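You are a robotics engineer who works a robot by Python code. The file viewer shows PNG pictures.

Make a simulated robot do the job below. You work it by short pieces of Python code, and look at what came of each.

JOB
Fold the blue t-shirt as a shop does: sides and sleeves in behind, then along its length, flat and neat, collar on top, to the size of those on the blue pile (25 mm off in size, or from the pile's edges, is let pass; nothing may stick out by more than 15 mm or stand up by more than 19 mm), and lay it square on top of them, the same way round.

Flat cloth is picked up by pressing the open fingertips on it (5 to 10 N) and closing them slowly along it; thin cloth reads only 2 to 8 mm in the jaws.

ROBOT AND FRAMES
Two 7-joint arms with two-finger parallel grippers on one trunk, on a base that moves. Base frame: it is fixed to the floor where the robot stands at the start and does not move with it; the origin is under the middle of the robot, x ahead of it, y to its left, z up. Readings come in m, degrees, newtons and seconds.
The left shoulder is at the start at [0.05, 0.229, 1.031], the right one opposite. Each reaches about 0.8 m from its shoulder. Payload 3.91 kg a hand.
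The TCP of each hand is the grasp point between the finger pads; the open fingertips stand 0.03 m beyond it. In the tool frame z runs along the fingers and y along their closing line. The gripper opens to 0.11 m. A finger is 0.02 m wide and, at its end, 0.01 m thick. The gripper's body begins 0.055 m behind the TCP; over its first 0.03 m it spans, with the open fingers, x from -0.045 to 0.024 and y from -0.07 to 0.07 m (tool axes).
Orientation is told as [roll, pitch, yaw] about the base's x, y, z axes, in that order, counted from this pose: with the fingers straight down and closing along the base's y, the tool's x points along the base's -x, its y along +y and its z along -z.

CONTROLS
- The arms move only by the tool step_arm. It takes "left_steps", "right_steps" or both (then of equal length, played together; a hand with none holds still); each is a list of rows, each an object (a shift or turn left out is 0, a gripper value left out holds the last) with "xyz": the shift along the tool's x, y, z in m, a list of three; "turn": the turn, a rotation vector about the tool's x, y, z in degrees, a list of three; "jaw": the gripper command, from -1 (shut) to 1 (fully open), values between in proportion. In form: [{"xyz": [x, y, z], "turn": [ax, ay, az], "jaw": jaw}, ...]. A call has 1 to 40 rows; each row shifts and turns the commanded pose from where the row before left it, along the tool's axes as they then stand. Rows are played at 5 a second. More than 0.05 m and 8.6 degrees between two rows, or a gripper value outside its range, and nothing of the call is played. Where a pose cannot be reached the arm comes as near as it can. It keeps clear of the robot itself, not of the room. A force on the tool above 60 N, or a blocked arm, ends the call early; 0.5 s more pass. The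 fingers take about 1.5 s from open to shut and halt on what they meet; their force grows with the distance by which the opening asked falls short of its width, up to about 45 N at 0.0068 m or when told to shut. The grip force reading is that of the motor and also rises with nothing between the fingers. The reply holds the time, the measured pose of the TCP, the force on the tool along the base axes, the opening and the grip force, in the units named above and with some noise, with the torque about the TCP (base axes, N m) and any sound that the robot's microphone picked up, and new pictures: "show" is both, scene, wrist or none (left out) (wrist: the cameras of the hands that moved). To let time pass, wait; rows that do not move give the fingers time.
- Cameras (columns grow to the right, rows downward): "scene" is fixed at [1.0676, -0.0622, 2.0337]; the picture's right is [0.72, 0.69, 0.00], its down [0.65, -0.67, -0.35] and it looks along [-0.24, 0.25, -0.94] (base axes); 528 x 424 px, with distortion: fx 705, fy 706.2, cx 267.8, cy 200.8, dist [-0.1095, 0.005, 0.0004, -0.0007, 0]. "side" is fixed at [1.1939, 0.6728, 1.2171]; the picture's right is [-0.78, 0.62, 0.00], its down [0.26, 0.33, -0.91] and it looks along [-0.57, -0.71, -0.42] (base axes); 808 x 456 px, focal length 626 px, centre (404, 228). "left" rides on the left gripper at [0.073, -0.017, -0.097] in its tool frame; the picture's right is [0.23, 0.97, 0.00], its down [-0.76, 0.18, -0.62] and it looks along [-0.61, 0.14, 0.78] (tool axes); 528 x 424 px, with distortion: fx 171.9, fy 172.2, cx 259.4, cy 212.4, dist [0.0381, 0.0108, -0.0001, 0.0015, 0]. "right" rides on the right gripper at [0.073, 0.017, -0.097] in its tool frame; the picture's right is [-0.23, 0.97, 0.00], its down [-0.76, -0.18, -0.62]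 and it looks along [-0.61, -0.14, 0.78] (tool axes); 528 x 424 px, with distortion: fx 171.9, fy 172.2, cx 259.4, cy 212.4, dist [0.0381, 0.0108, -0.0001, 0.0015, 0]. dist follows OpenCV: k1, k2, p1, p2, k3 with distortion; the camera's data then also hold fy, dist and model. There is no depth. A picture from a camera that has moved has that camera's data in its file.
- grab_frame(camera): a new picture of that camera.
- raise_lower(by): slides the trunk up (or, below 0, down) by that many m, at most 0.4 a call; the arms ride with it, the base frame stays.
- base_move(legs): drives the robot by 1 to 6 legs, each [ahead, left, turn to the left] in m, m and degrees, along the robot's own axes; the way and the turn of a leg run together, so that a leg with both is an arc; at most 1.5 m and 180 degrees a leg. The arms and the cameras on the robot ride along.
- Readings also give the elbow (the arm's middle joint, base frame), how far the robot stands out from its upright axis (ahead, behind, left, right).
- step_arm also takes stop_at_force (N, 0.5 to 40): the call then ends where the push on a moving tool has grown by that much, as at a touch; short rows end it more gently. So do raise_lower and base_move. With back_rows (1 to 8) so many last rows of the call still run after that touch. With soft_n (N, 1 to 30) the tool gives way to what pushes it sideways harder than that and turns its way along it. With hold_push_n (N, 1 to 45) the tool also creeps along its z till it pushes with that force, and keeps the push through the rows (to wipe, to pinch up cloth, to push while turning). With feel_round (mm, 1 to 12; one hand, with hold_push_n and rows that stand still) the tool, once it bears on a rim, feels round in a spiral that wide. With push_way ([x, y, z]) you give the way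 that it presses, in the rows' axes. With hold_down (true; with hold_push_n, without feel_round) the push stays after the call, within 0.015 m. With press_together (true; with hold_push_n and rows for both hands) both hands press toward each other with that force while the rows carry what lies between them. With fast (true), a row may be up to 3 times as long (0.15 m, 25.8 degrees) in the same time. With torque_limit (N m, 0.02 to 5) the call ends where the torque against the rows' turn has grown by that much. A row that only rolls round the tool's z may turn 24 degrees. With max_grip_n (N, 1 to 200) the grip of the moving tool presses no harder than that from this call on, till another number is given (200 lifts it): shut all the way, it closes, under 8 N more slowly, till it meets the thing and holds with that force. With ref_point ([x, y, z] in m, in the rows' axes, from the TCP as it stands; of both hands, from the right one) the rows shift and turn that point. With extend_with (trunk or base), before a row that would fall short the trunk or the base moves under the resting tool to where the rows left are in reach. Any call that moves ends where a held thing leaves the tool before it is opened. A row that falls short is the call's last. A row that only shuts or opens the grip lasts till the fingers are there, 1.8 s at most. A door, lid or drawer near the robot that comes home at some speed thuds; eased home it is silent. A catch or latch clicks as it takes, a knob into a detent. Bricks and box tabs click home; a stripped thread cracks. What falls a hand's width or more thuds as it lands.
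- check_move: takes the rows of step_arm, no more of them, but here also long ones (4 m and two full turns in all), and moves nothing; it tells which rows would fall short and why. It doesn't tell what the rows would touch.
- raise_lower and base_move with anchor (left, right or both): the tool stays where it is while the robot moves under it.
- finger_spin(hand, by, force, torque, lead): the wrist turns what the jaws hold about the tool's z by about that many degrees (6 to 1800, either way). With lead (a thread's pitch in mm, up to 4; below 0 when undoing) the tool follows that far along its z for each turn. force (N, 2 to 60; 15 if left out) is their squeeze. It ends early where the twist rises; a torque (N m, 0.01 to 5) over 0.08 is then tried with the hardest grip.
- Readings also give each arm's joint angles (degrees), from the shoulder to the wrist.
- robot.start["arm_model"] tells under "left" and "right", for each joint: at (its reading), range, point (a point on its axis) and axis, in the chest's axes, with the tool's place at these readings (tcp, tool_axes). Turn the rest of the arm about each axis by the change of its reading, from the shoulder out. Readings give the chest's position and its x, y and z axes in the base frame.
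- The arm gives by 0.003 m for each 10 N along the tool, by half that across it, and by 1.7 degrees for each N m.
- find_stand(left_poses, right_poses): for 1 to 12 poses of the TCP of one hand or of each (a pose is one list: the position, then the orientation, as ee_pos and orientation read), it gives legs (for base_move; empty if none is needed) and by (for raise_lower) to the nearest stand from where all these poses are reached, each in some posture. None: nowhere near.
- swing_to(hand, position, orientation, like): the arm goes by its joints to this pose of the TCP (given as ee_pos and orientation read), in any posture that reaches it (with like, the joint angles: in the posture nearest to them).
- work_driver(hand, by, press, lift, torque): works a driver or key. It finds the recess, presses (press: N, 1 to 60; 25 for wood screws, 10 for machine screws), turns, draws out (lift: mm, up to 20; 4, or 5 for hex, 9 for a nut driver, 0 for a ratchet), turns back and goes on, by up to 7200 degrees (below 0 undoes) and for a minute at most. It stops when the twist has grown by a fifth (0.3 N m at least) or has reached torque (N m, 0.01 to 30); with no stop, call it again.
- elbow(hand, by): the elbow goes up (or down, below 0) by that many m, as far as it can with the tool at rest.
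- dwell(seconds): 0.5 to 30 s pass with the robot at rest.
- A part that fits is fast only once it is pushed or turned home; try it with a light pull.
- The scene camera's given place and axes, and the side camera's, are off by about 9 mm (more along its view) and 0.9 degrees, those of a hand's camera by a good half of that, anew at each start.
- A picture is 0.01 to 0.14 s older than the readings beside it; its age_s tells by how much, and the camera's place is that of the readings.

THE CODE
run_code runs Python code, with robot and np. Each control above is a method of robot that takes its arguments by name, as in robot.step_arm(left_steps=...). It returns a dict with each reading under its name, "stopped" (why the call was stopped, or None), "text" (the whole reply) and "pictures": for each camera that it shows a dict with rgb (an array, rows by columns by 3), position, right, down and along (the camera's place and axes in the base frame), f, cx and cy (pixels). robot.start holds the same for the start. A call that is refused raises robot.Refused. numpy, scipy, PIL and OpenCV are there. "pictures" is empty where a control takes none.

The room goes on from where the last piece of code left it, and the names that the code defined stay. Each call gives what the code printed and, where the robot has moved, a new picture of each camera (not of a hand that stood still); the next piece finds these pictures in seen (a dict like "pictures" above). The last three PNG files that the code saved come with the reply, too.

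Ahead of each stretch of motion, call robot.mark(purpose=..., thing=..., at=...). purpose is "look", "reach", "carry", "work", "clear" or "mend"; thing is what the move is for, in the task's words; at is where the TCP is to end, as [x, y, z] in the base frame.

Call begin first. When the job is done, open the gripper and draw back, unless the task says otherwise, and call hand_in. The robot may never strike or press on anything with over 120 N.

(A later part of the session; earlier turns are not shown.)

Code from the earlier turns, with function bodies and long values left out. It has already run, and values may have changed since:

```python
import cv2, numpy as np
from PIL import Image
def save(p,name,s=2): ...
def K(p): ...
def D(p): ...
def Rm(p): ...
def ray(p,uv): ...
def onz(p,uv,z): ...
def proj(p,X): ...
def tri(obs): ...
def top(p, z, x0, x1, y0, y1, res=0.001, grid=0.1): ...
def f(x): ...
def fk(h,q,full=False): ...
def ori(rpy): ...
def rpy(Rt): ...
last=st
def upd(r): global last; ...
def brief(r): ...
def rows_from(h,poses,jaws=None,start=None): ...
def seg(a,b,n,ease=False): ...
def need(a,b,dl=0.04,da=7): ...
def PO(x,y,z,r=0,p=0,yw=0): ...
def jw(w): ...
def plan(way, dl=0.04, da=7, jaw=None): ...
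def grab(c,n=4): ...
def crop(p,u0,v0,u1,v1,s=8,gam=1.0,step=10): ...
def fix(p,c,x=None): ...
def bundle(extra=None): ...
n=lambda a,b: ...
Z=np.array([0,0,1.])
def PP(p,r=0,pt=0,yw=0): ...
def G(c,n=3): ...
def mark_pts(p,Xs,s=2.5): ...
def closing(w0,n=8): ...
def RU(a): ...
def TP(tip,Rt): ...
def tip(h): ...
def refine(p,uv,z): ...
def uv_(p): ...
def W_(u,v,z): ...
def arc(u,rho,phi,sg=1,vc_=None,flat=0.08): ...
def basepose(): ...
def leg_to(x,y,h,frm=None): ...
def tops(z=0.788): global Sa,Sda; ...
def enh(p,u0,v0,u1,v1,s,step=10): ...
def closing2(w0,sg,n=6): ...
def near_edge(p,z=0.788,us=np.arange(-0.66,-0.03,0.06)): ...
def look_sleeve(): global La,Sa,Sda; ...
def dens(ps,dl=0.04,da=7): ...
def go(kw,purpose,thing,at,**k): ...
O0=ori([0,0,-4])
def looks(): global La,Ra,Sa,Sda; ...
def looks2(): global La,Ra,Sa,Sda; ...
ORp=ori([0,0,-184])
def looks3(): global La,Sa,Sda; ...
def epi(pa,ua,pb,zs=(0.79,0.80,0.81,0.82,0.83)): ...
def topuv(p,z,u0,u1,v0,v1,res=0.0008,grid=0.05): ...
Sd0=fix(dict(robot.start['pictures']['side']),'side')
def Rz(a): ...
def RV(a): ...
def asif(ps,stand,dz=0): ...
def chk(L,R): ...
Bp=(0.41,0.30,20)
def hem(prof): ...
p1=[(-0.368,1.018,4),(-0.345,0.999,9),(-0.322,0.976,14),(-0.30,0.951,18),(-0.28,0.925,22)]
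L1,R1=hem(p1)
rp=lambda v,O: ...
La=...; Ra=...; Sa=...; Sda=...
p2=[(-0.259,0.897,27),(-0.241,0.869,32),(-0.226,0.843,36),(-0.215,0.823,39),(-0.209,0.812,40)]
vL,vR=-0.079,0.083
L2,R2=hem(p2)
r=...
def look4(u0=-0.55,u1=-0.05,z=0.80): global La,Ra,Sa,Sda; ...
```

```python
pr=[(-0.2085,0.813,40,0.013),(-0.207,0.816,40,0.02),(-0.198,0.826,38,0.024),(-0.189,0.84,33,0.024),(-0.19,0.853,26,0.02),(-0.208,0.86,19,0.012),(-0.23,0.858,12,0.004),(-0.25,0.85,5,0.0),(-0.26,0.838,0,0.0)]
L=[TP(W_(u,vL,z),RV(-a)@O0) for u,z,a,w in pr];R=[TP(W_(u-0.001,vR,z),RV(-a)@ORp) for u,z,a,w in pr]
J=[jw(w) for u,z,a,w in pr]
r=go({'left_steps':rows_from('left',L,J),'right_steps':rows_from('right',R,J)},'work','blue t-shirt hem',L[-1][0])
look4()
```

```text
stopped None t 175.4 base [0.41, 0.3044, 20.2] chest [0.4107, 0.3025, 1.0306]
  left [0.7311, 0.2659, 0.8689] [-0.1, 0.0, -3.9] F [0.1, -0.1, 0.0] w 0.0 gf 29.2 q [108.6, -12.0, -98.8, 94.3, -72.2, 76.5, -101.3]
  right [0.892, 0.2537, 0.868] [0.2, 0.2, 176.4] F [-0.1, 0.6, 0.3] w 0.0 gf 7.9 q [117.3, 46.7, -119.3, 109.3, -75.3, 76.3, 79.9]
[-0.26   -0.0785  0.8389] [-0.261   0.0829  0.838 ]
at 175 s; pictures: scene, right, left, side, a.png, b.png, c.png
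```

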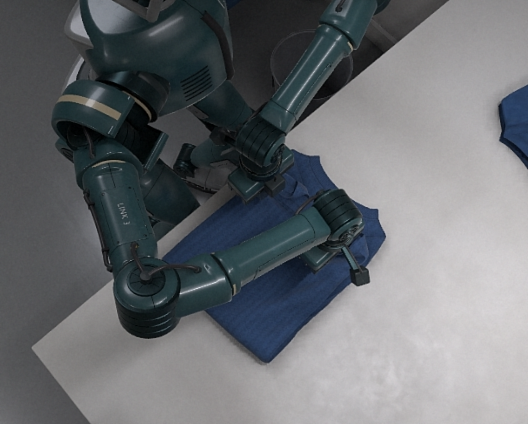

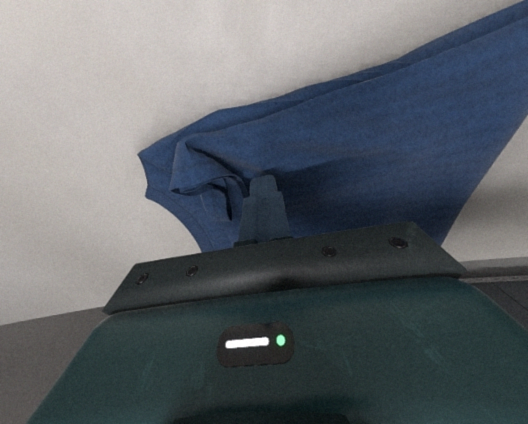

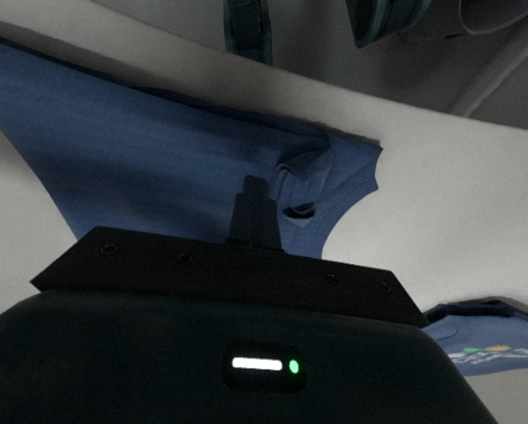

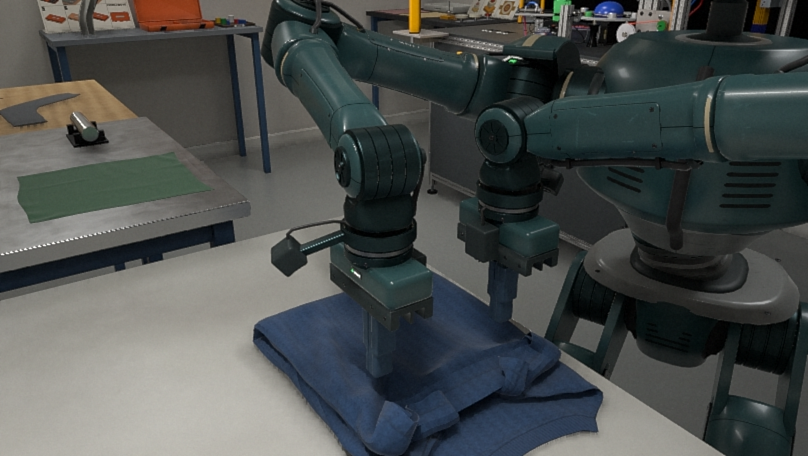

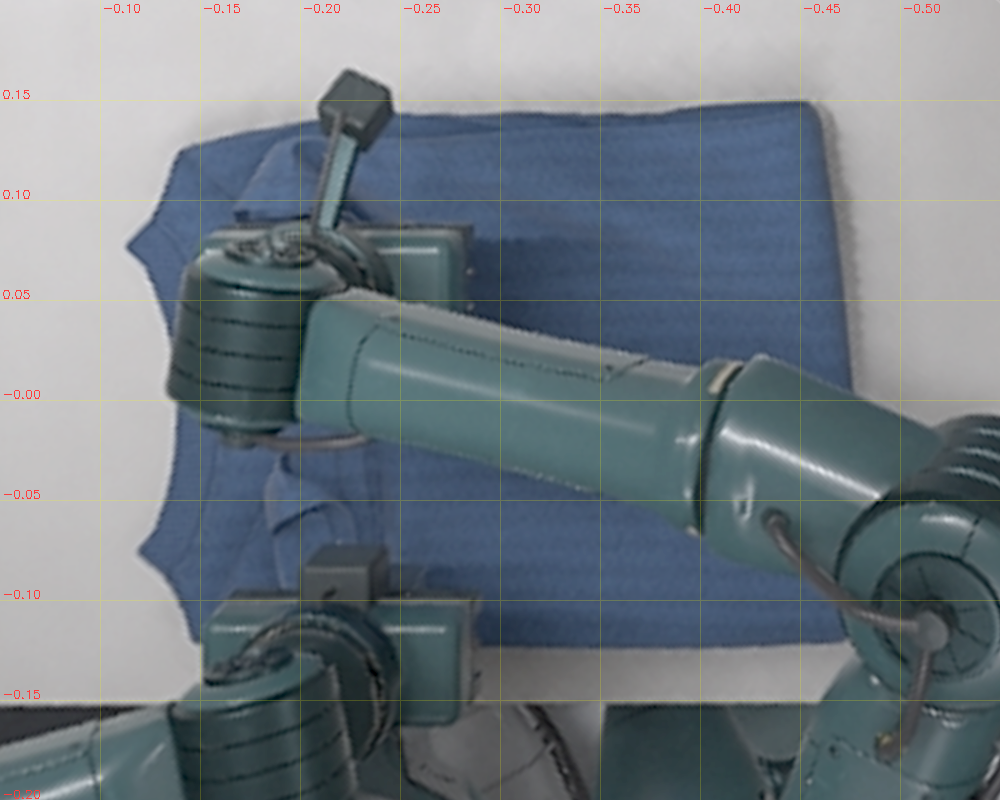

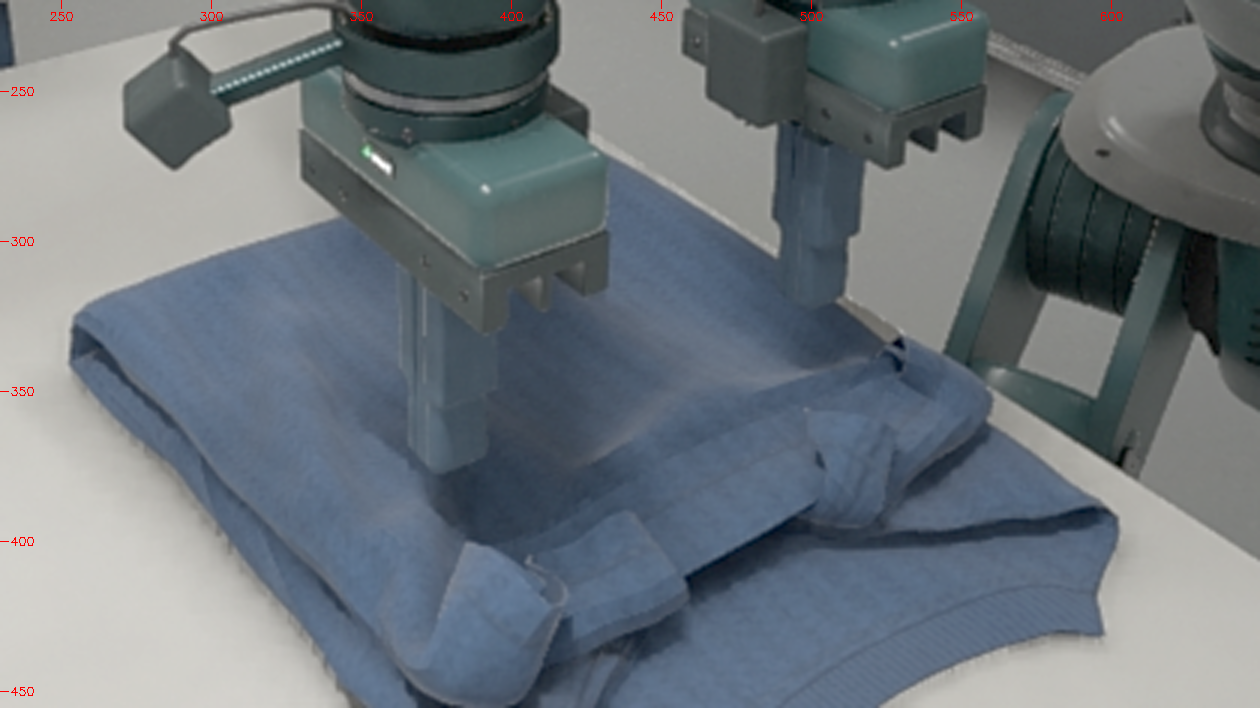

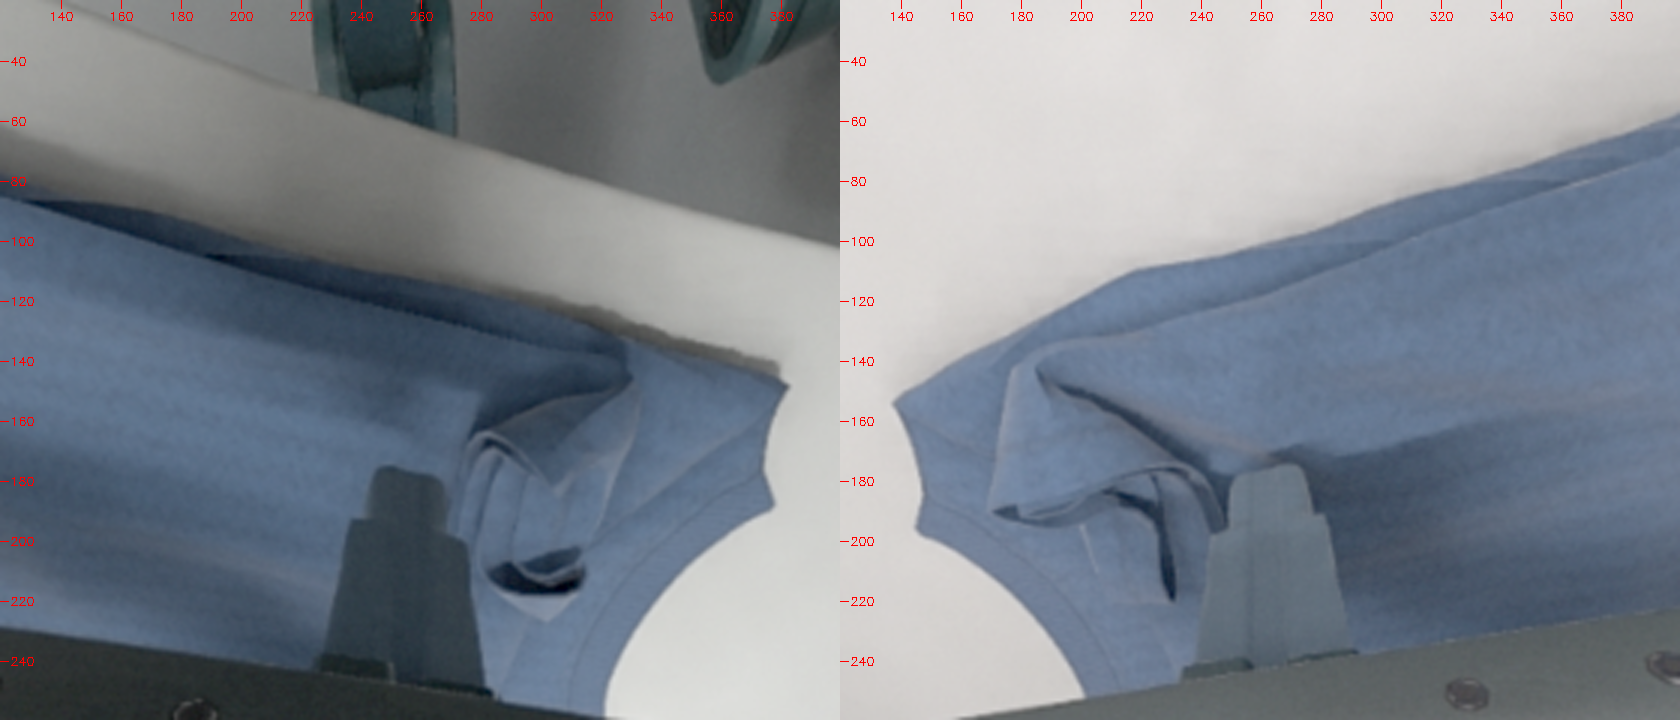

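```python
topuv(La,0.808,-0.32,-0.10,-0.15,0.03,0.00025,0.025).save('a.png');topuv(Ra,0.808,-0.32,-0.10,-0.02,0.16,0.00025,0.025).save('b.png');topuv(Sda,0.808,-0.32,-0.10,-0.15,0.16,0.0003,0.025).save('c.png')
for a_,b_ in [((Ra,(170,190)),(Sda,(385,401))),((La,(282,164)),(Sda,(529,333))),((La,(330,146)),(Sda,(560,353))),((Ra,(185,141)),(Sda,(371,442)))]:
    X,e=tri([a_,b_]);print(uv_(X),e)
```

```text
[-0.199   0.1109  0.8549] [0.0066, 0.0066]
[-0.2395 -0.0992  0.8217] [0.0028, 0.0028]
[-0.2029 -0.1169  0.8081] [0.0004, 0.0004]
[-0.2035  0.1272  0.8087] [0.0028, 0.0028]
at 175 s; pictures: a.png, b.png, c.png
```

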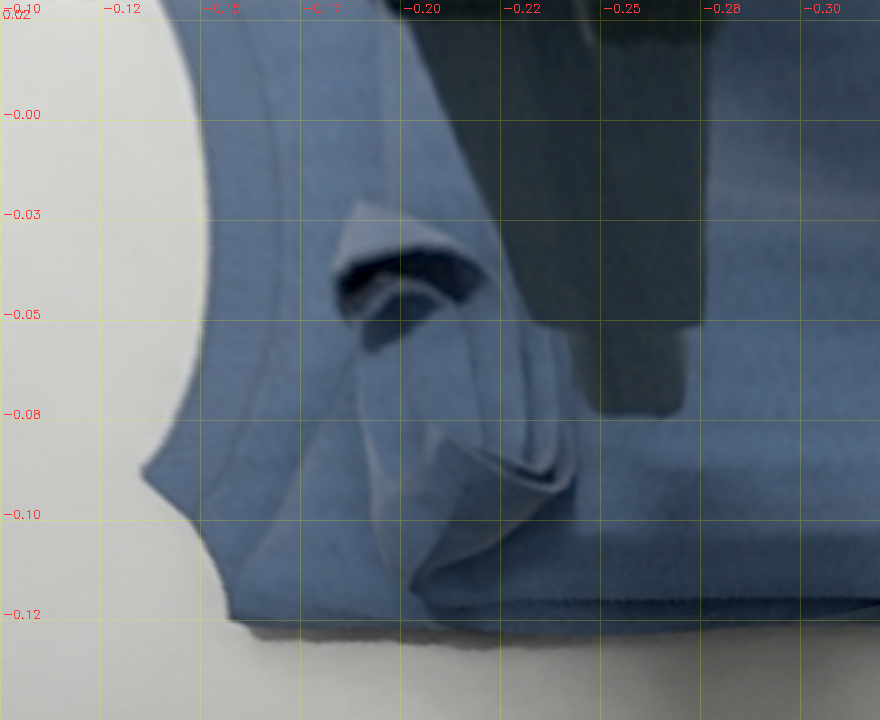

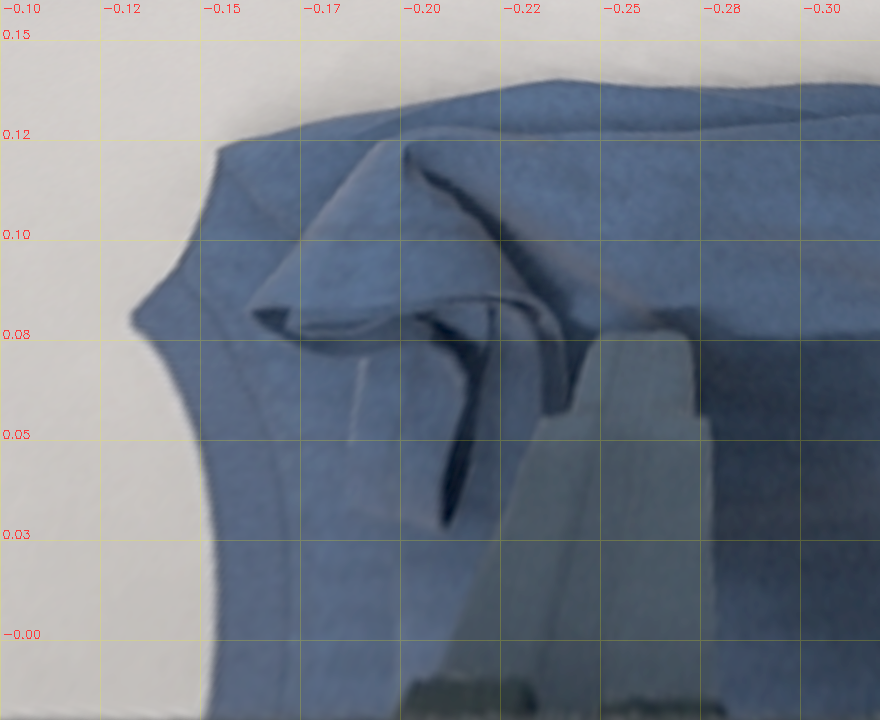

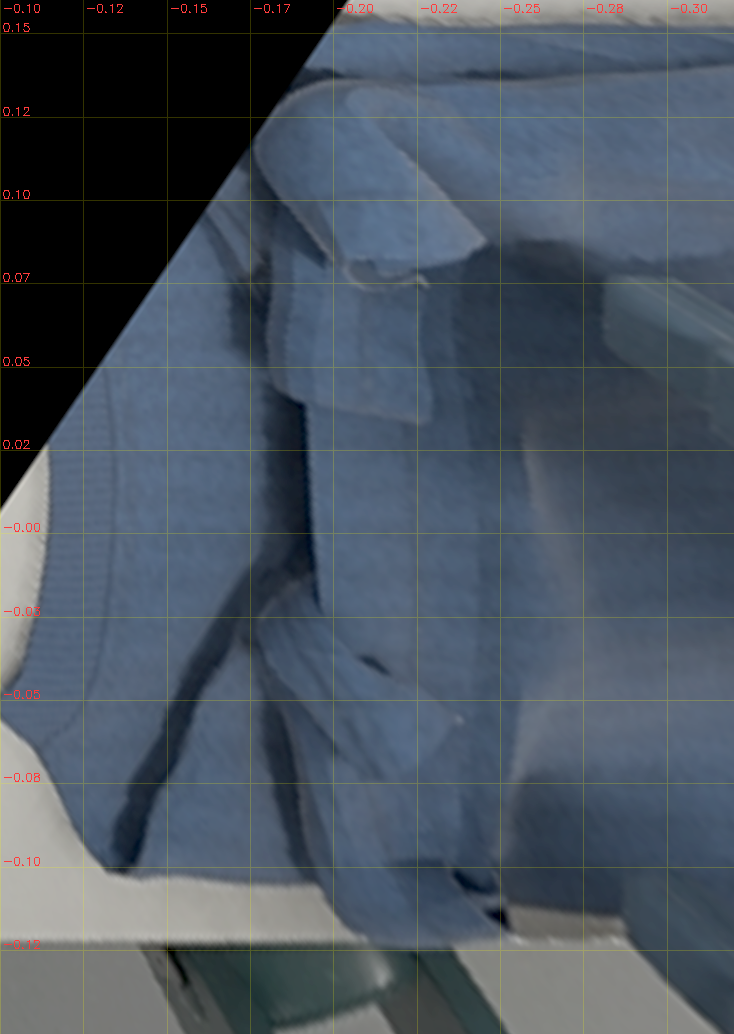

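```python
pr=[(-0.262,0.0,0.022),(-0.262,0.002,0.008),(-0.258,0.003,0.001),(-0.243,0.004,0.0),(-0.226,0.005,0.0),(-0.209,0.007,0.001),(-0.192,0.009,0.003),(-0.175,0.011,0.006),(-0.158,0.013,0.009),(-0.141,0.015,0.012),(-0.126,0.016,0.018),(-0.122,0.016,0.035),(-0.13,0.014,0.055)]
L=[TP(W_(u,-0.082-d,0.801+z),O0) for u,d,z in pr];R=[TP(W_(u,0.086+d,0.803+z),ORp) for u,d,z in pr]
r=go({'left_steps':rows_from('left',L),'right_steps':rows_from('right',R)},'work','blue t-shirt hem',L[-1][0],stop_at_force=6)
look4()
```

```text
stopped None t 184.3 base [0.41, 0.3044, 20.2] chest [0.4108, 0.3024, 1.0297]
  left [0.7227, 0.3965, 0.8859] [-0.2, 0.1, -3.9] F [0.3, 0.0, -0.1] w 0.0 gf 29.0 q [111.7, 12.1, -101.1, 112.2, -72.2, 76.4, -108.2]
  right [0.9186, 0.3821, 0.8885] [-0.2, -0.3, 175.9] F [0.2, 0.5, 0.0] w 0.0 gf 8.5 q [111.5, 23.6, -112.4, 85.6, -68.7, 78.7, 80.3]
[-0.1303 -0.0961  0.8559] [-0.1308  0.1002  0.8585]
at 184 s; pictures: scene, right, left, side, a.png, b.png, c.png
```

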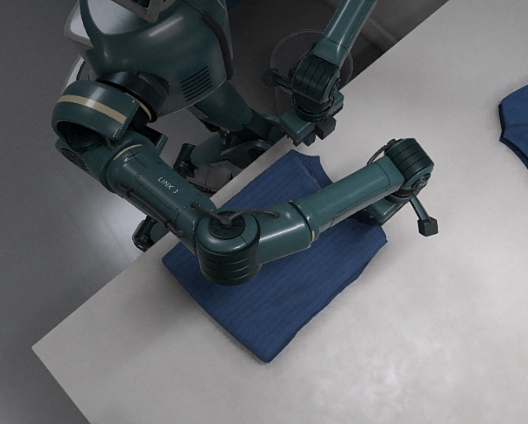

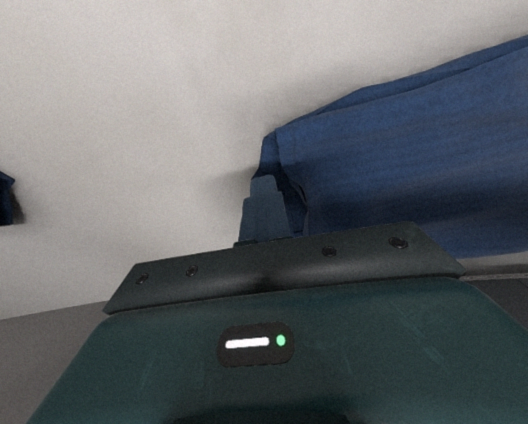

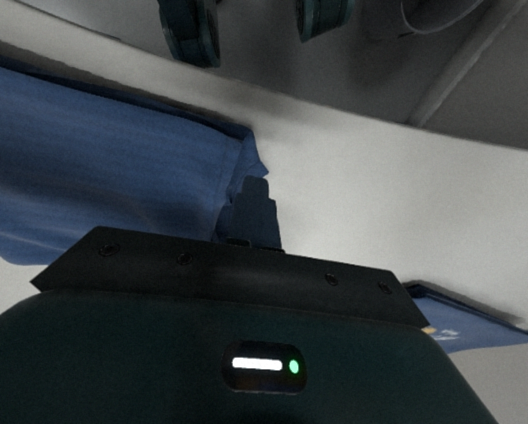

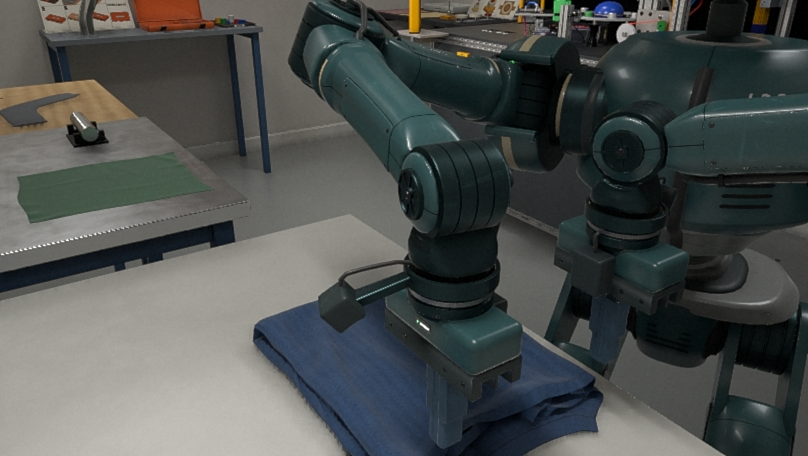

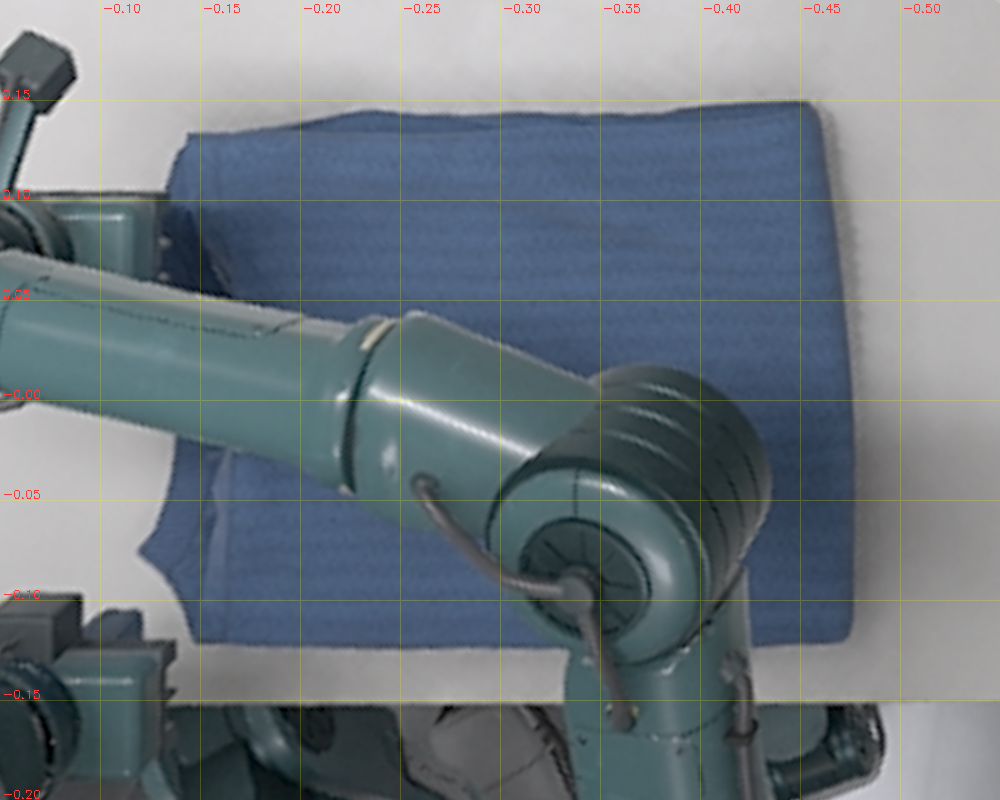

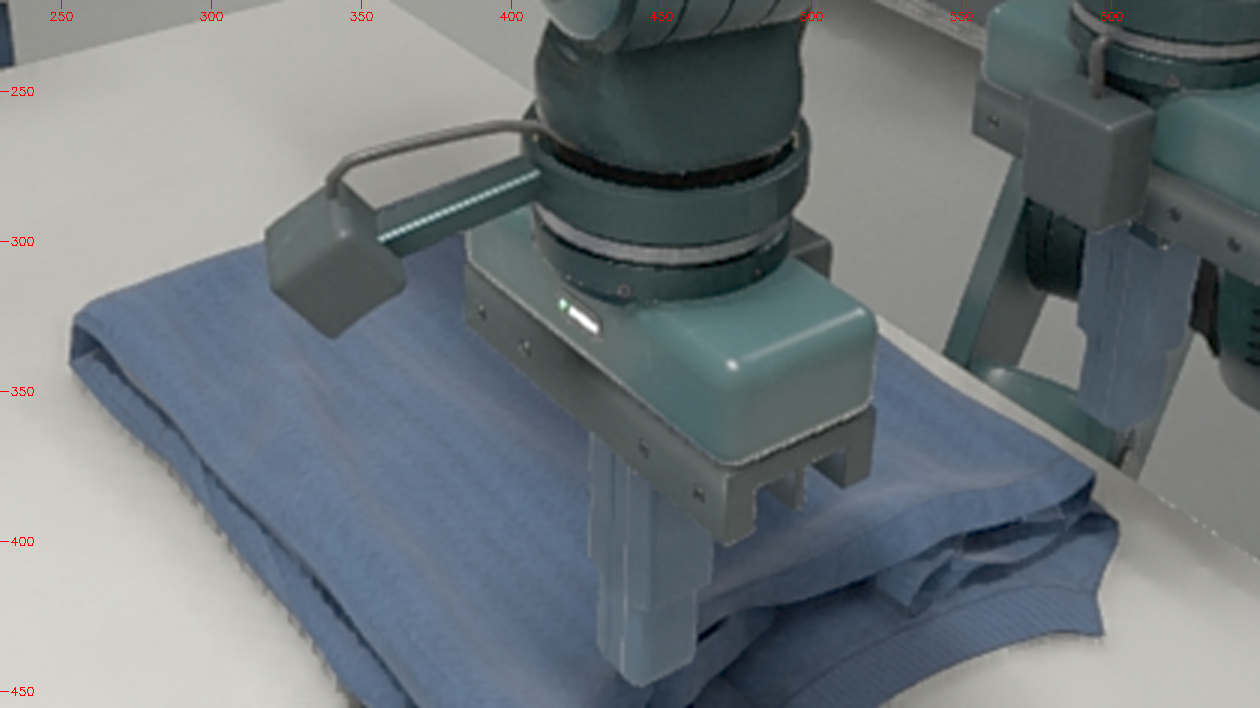

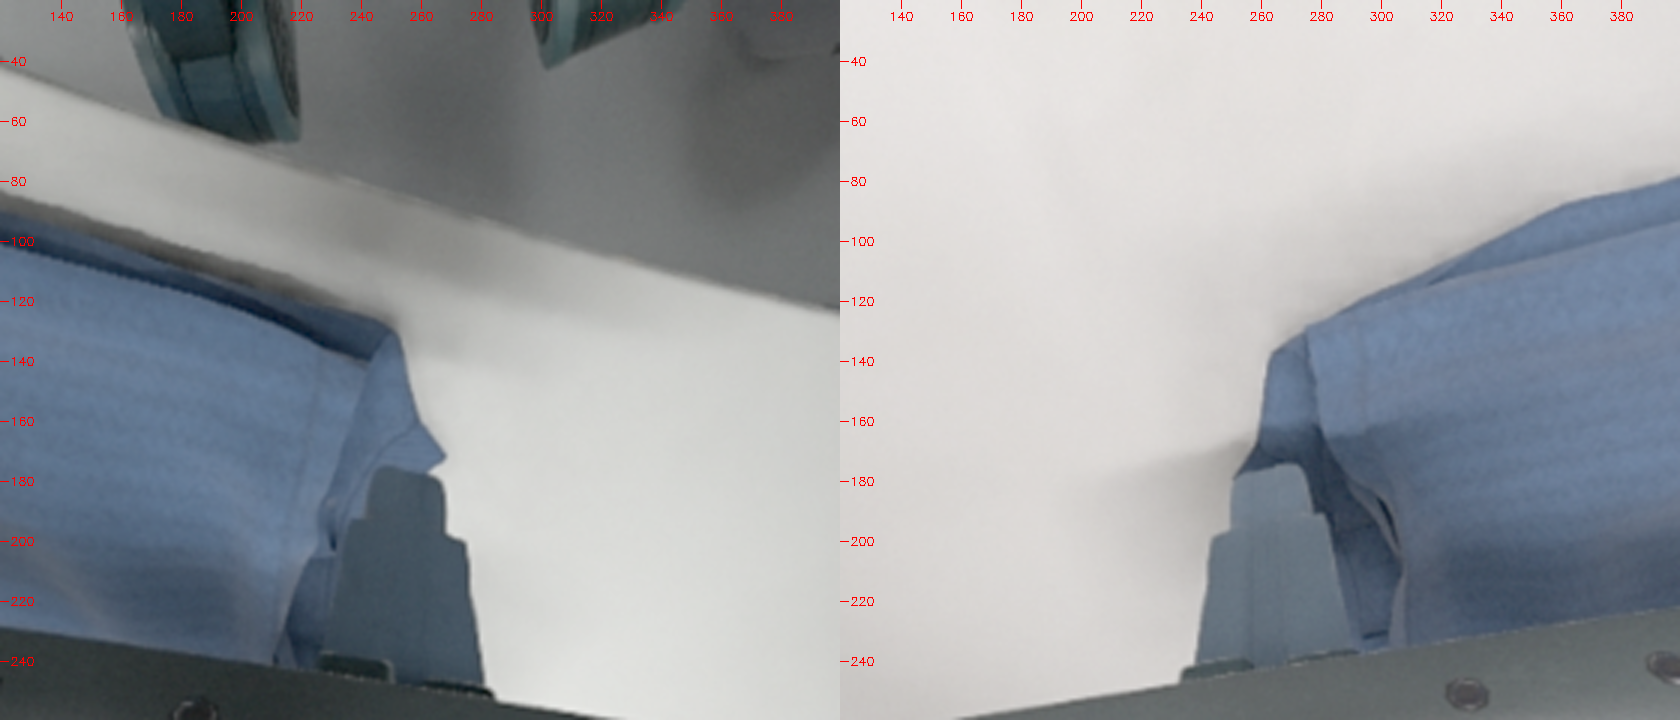

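```python
a=np.array(topuv(La,0.786,-0.26,-0.08,-0.15,0.03,0.00025,0.02));b=np.array(topuv(Ra,0.786,-0.26,-0.08,-0.02,0.16,0.00025,0.02))
Image.fromarray(np.hstack([a,b[:a.shape[0]]])).save('a.png')
a=np.array(topuv(La,0.803,-0.26,-0.08,-0.15,0.03,0.00025,0.02));b=np.array(topuv(Ra,0.803,-0.26,-0.08,-0.02,0.16,0.00025,0.02))
Image.fromarray(np.hstack([a,b[:a.shape[0]]])).save('b.png')
crop(Sda,420,350,620,456,7,0.55,10).save('c.png')
```

```text
at 184 s; pictures: a.png, b.png, c.png
```

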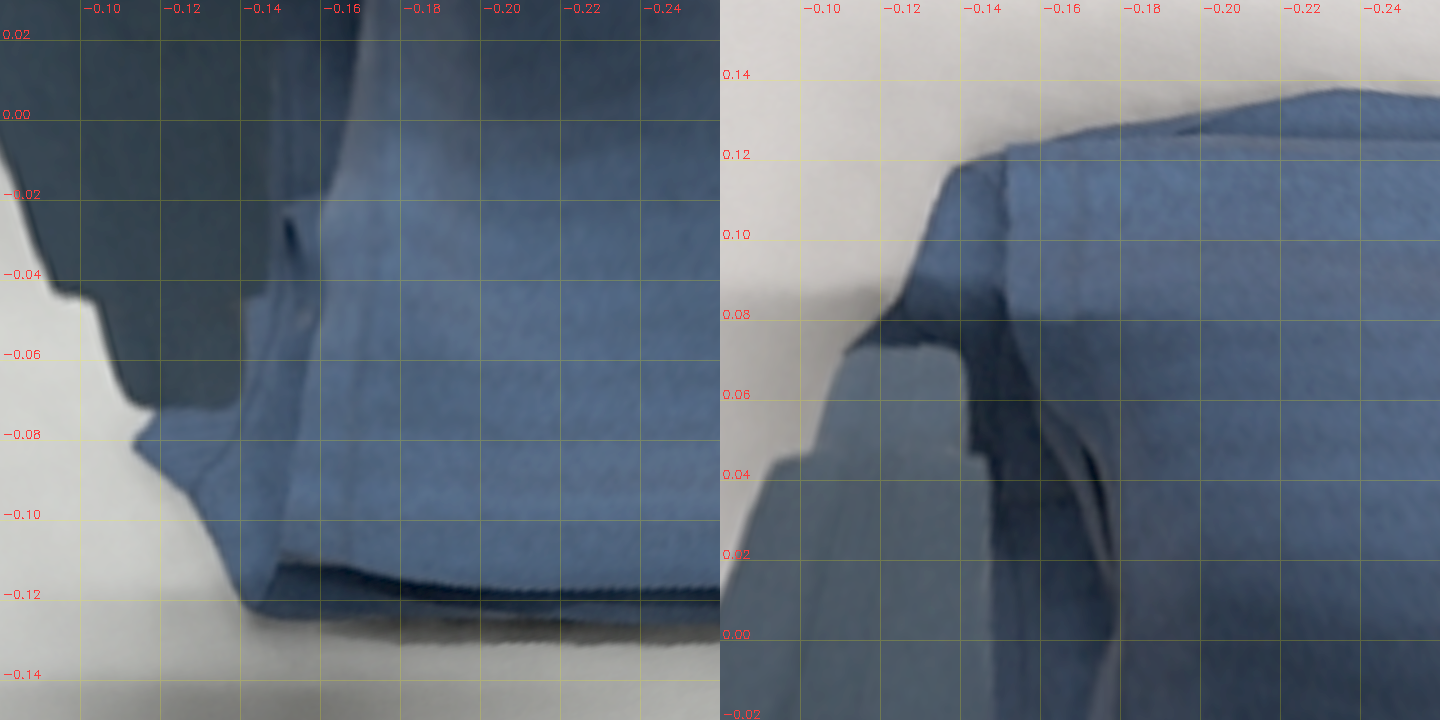

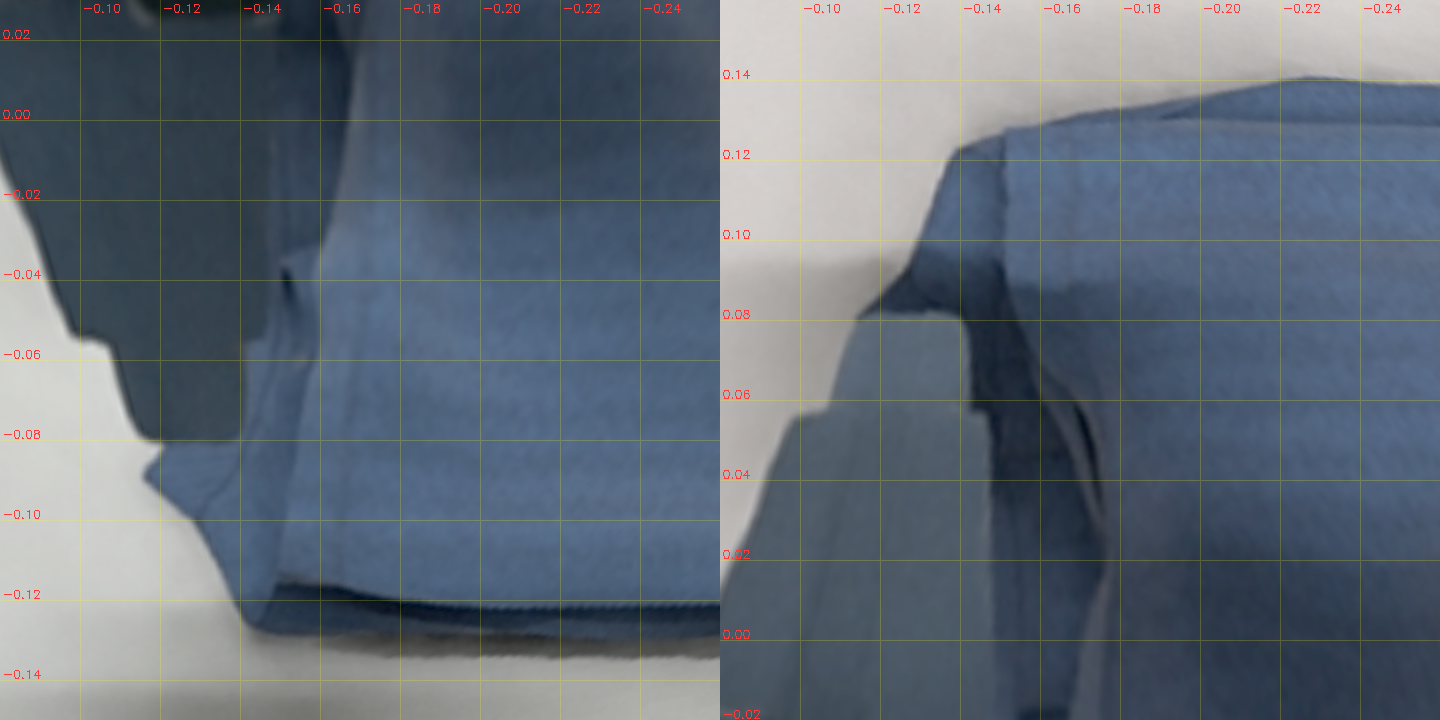

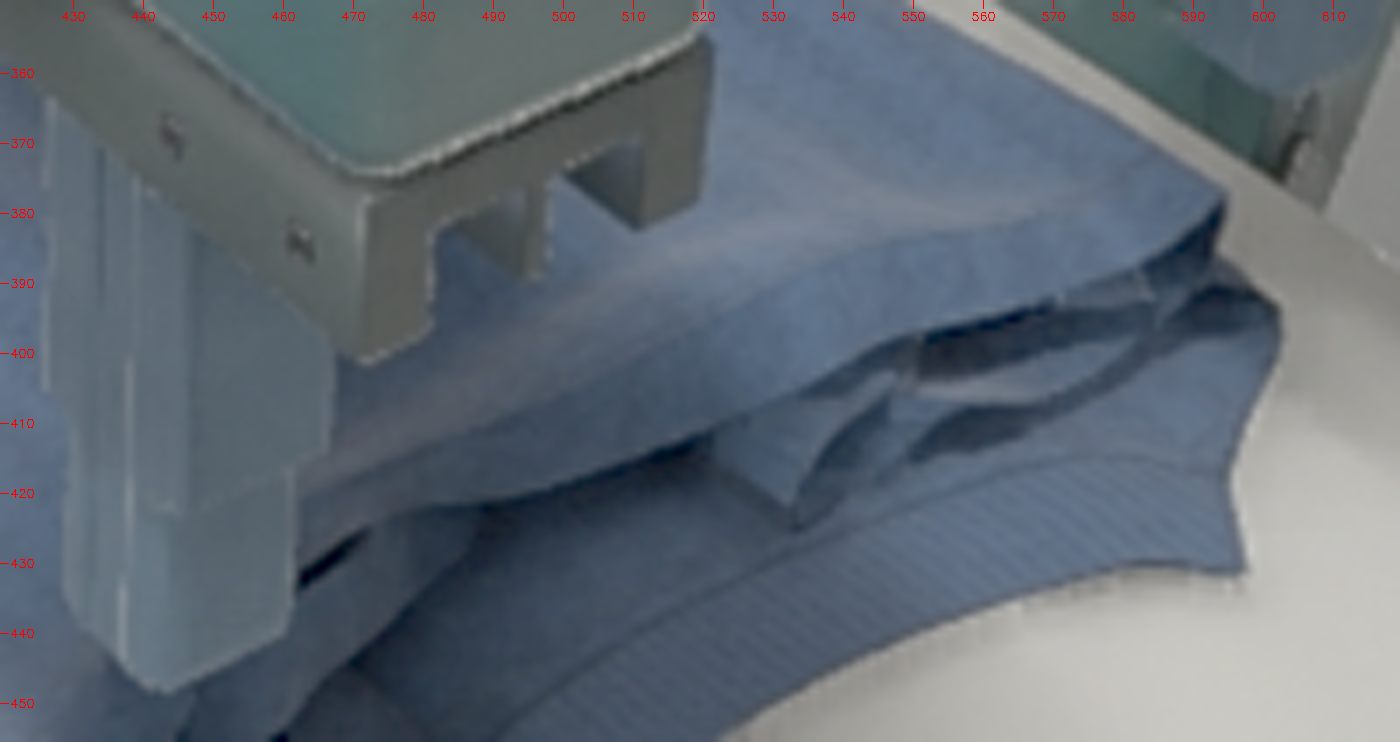

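```python
crop(Sd0,570,120,808,330,5,0.55,20).save('a.png');crop(Sda,530,200,808,456,4,0.5,20).save('b.png');crop(Sa,20,0,370,280,4,0.5,20).save('c.png');print(basepose(),last['stands out'])
```

```text
[ 0.4108      0.3024     20.16373852] [0.59, 0.3, 0.33, 0.4]
at 184 s; pictures: a.png, b.png, c.png
```

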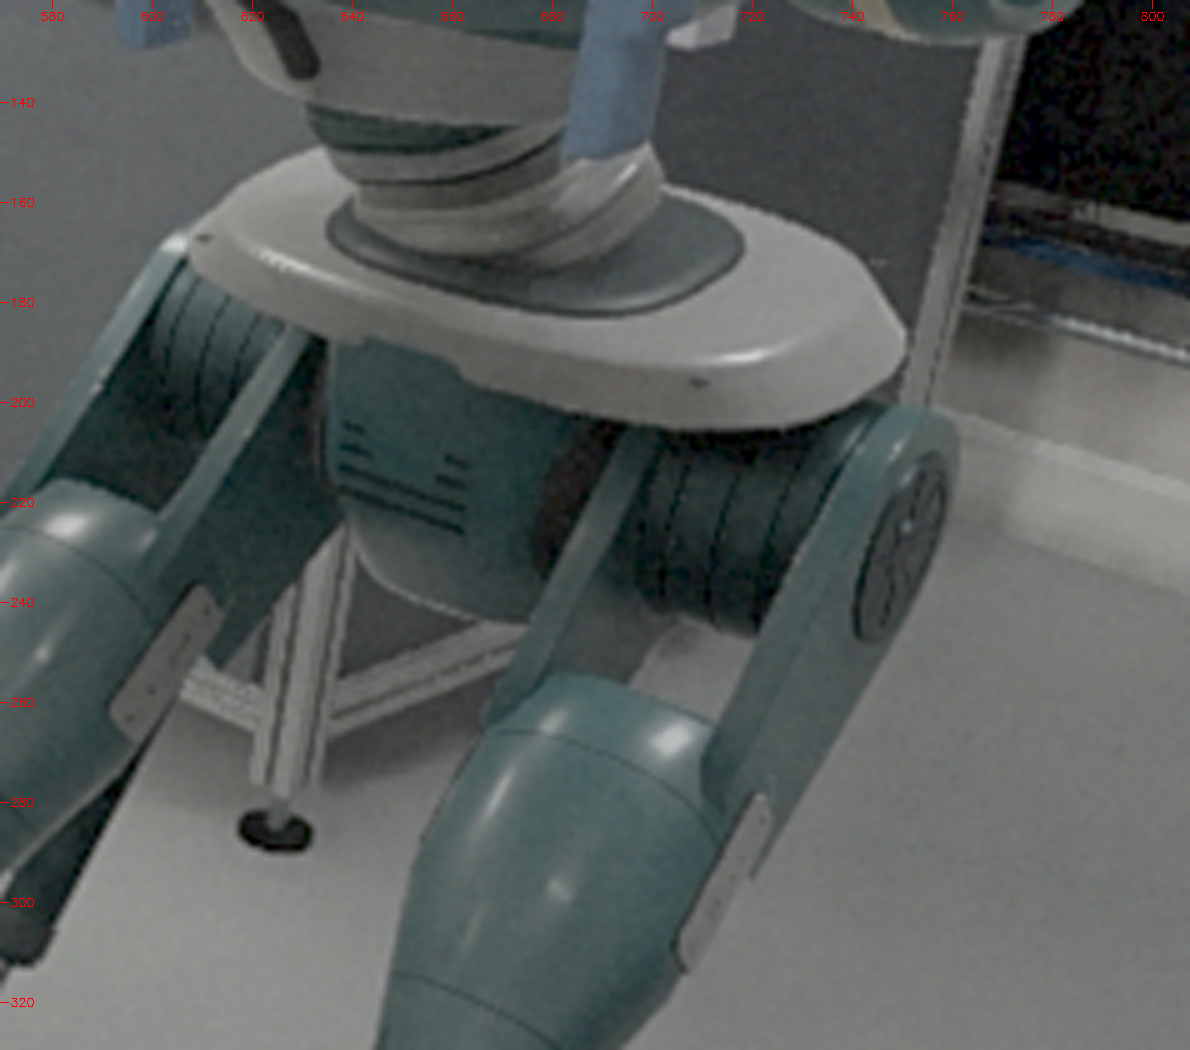

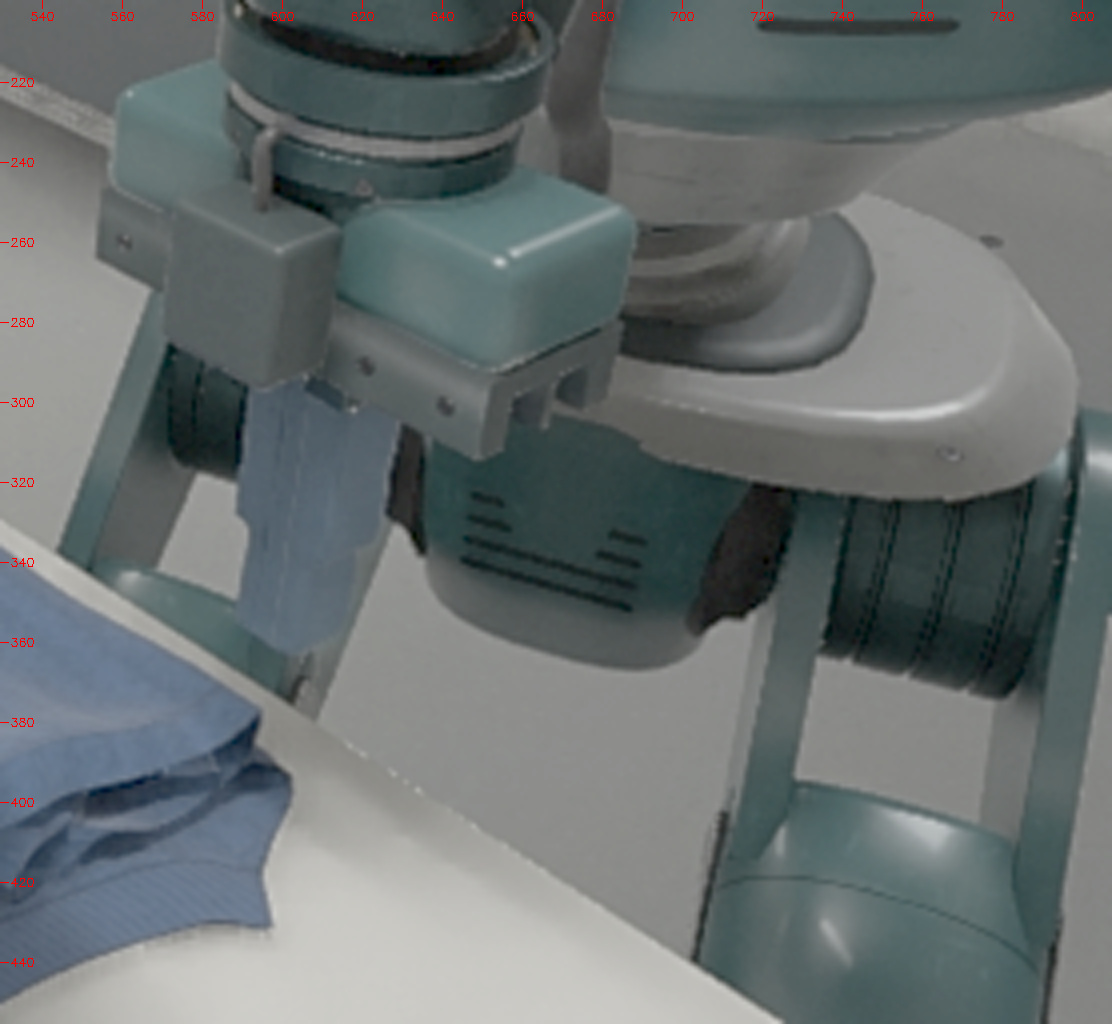

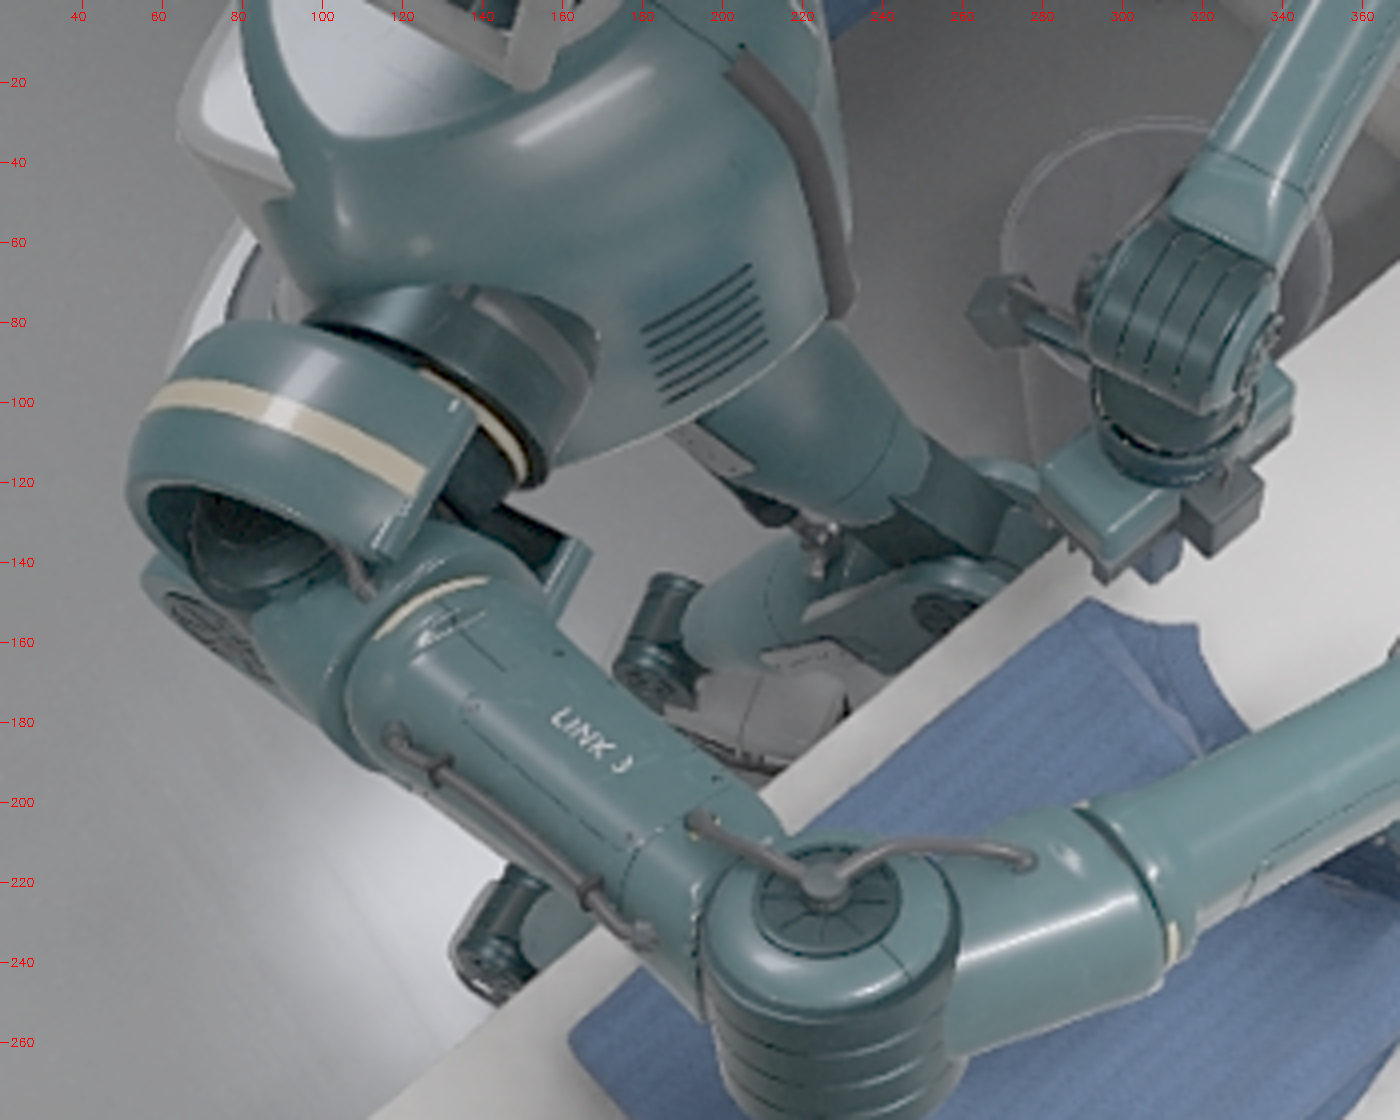

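```python
def inrobot(p,b):
    q=dict(p);Rr=Rz(-b[2]);q['position']=Rr@(np.array(p['position'])-np.array([b[0],b[1],0]))
    for k in('right','down','along'): q[k]=Rr@np.array(p[k])
    return q
A0=inrobot(Sd0,(0,0,0));A1=inrobot(Sda,basepose());Sc1=inrobot(Sa,basepose())
for nm,a_,b_ in [('screw',(709,196),(767,313)),('vent',(662,226),(687,352)),('plate step',(661,193),(689,310)),('thigh top',(682,254),(728,395)),('plate left',(751,190),(798,297))]:
    X,e=tri([(A0,a_),(A1,b_)]);print(nm,X.round(3),e)
def ony(p,uv,y):
    o,d=ray(p,uv);return o+d*(y-o[1])/d[1]
for y in (0.17,0.19,0.21): print(y,'hip disc',ony(A0,(750,229),y).round(3),'plate front/top',ony(A0,(738,215),y).round(3),'side plate low',ony(A0,(712,272),y).round(3),'back',ony(A0,(761,212),y).round(3))
print('ankle',onz(Sc1,(180,170),0.09).round(3),onz(Sc1,(141,240),0.09).round(3),'knee',onz(Sc1,(255,154),0.41).round(3))
print(onz(Sa,(311,68),0.25),onz(Sa,(271,68),0.25),onz(Sa,(352,68),0.25),onz(Sa,(311,29),0.25))
```

```text
screw [-0.042  0.118  0.755] [0.0003, 0.0003]
vent [-0.042  0.03   0.657] [0.0004, 0.0004]
plate step [-0.029  0.021  0.736] [0.0004, 0.0004]
thigh top [-0.019  0.097  0.621] [0.0011, 0.0011]
plate left [-0.136  0.156  0.752] [0.0065, 0.0065]
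0.17 hip disc [-0.148  0.17   0.67 ] plate front/top [-0.072  0.17   0.723] side plate low [-0.011  0.17   0.611] back [-0.184  0.17   0.7  ]
0.19 hip disc [-0.095  0.19   0.692] plate front/top [-0.022  0.19   0.742] side plate low [0.037 0.19  0.635] back [-0.13   0.19   0.721]
0.21 hip disc [-0.042  0.21   0.714] plate front/top [0.028 0.21  0.762] side plate low [0.084 0.21  0.66 ] back [-0.075  0.21   0.742]
ankle [-0.097  0.091  0.09 ] [-0.104 -0.153  0.09 ] knee [0.155 0.098 0.41 ]
[0.39408071 0.80975895 0.25      ] [0.3094367  0.72858521 0.25      ] [0.48080748 0.89340448 0.25      ] [0.30209219 0.91049996 0.25      ]
at 184 s; pictures: none, as the robot has not moved
```

```python
av=np.array([0.291,0.957,0]);av/=np.linalg.norm(av);bv=np.array([av[1],-av[0],0])
FC=np.array([1.152,1.008,0.0])
def Pp(s,t,z): return FC+av*s+bv*t+Z*z
def sp_(p): return np.array([(p-FC)@av,(p-FC)@bv,p[2]]).round(4)
def HO(h,az,phi): return Rz(az-86)@RV(phi)@(O0 if h=='left' else ORp)
def p6(ps): return [[float(x) for x in list(p)+list(rpy(Q))] for p,Q in ps]
for azL,azR,phi in [(35,52,80),(45,60,75)]:
    Lp=[TP(Pp(0,-0.094,1.09),HO('left',azL,phi)),TP(Pp(-0.277,-0.094,0.83),HO('left',55,42))]
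    Rp=[TP(Pp(0,0.094,1.09),HO('right',azR,phi)),TP(Pp(-0.277,0.094,0.83),HO('right',70,42))]
    try:
        rr=robot.find_stand(left_poses=p6(Lp),right_poses=p6(Rp));print(rr['text'] if isinstance(rr,dict) else rr)
    except Exception as e: print(e)
print(basepose())
```

```text
legs: None
by: None
legs: None
by: None
[ 0.4108      0.3024     20.16373852]
at 184 s; pictures: scene, side
```

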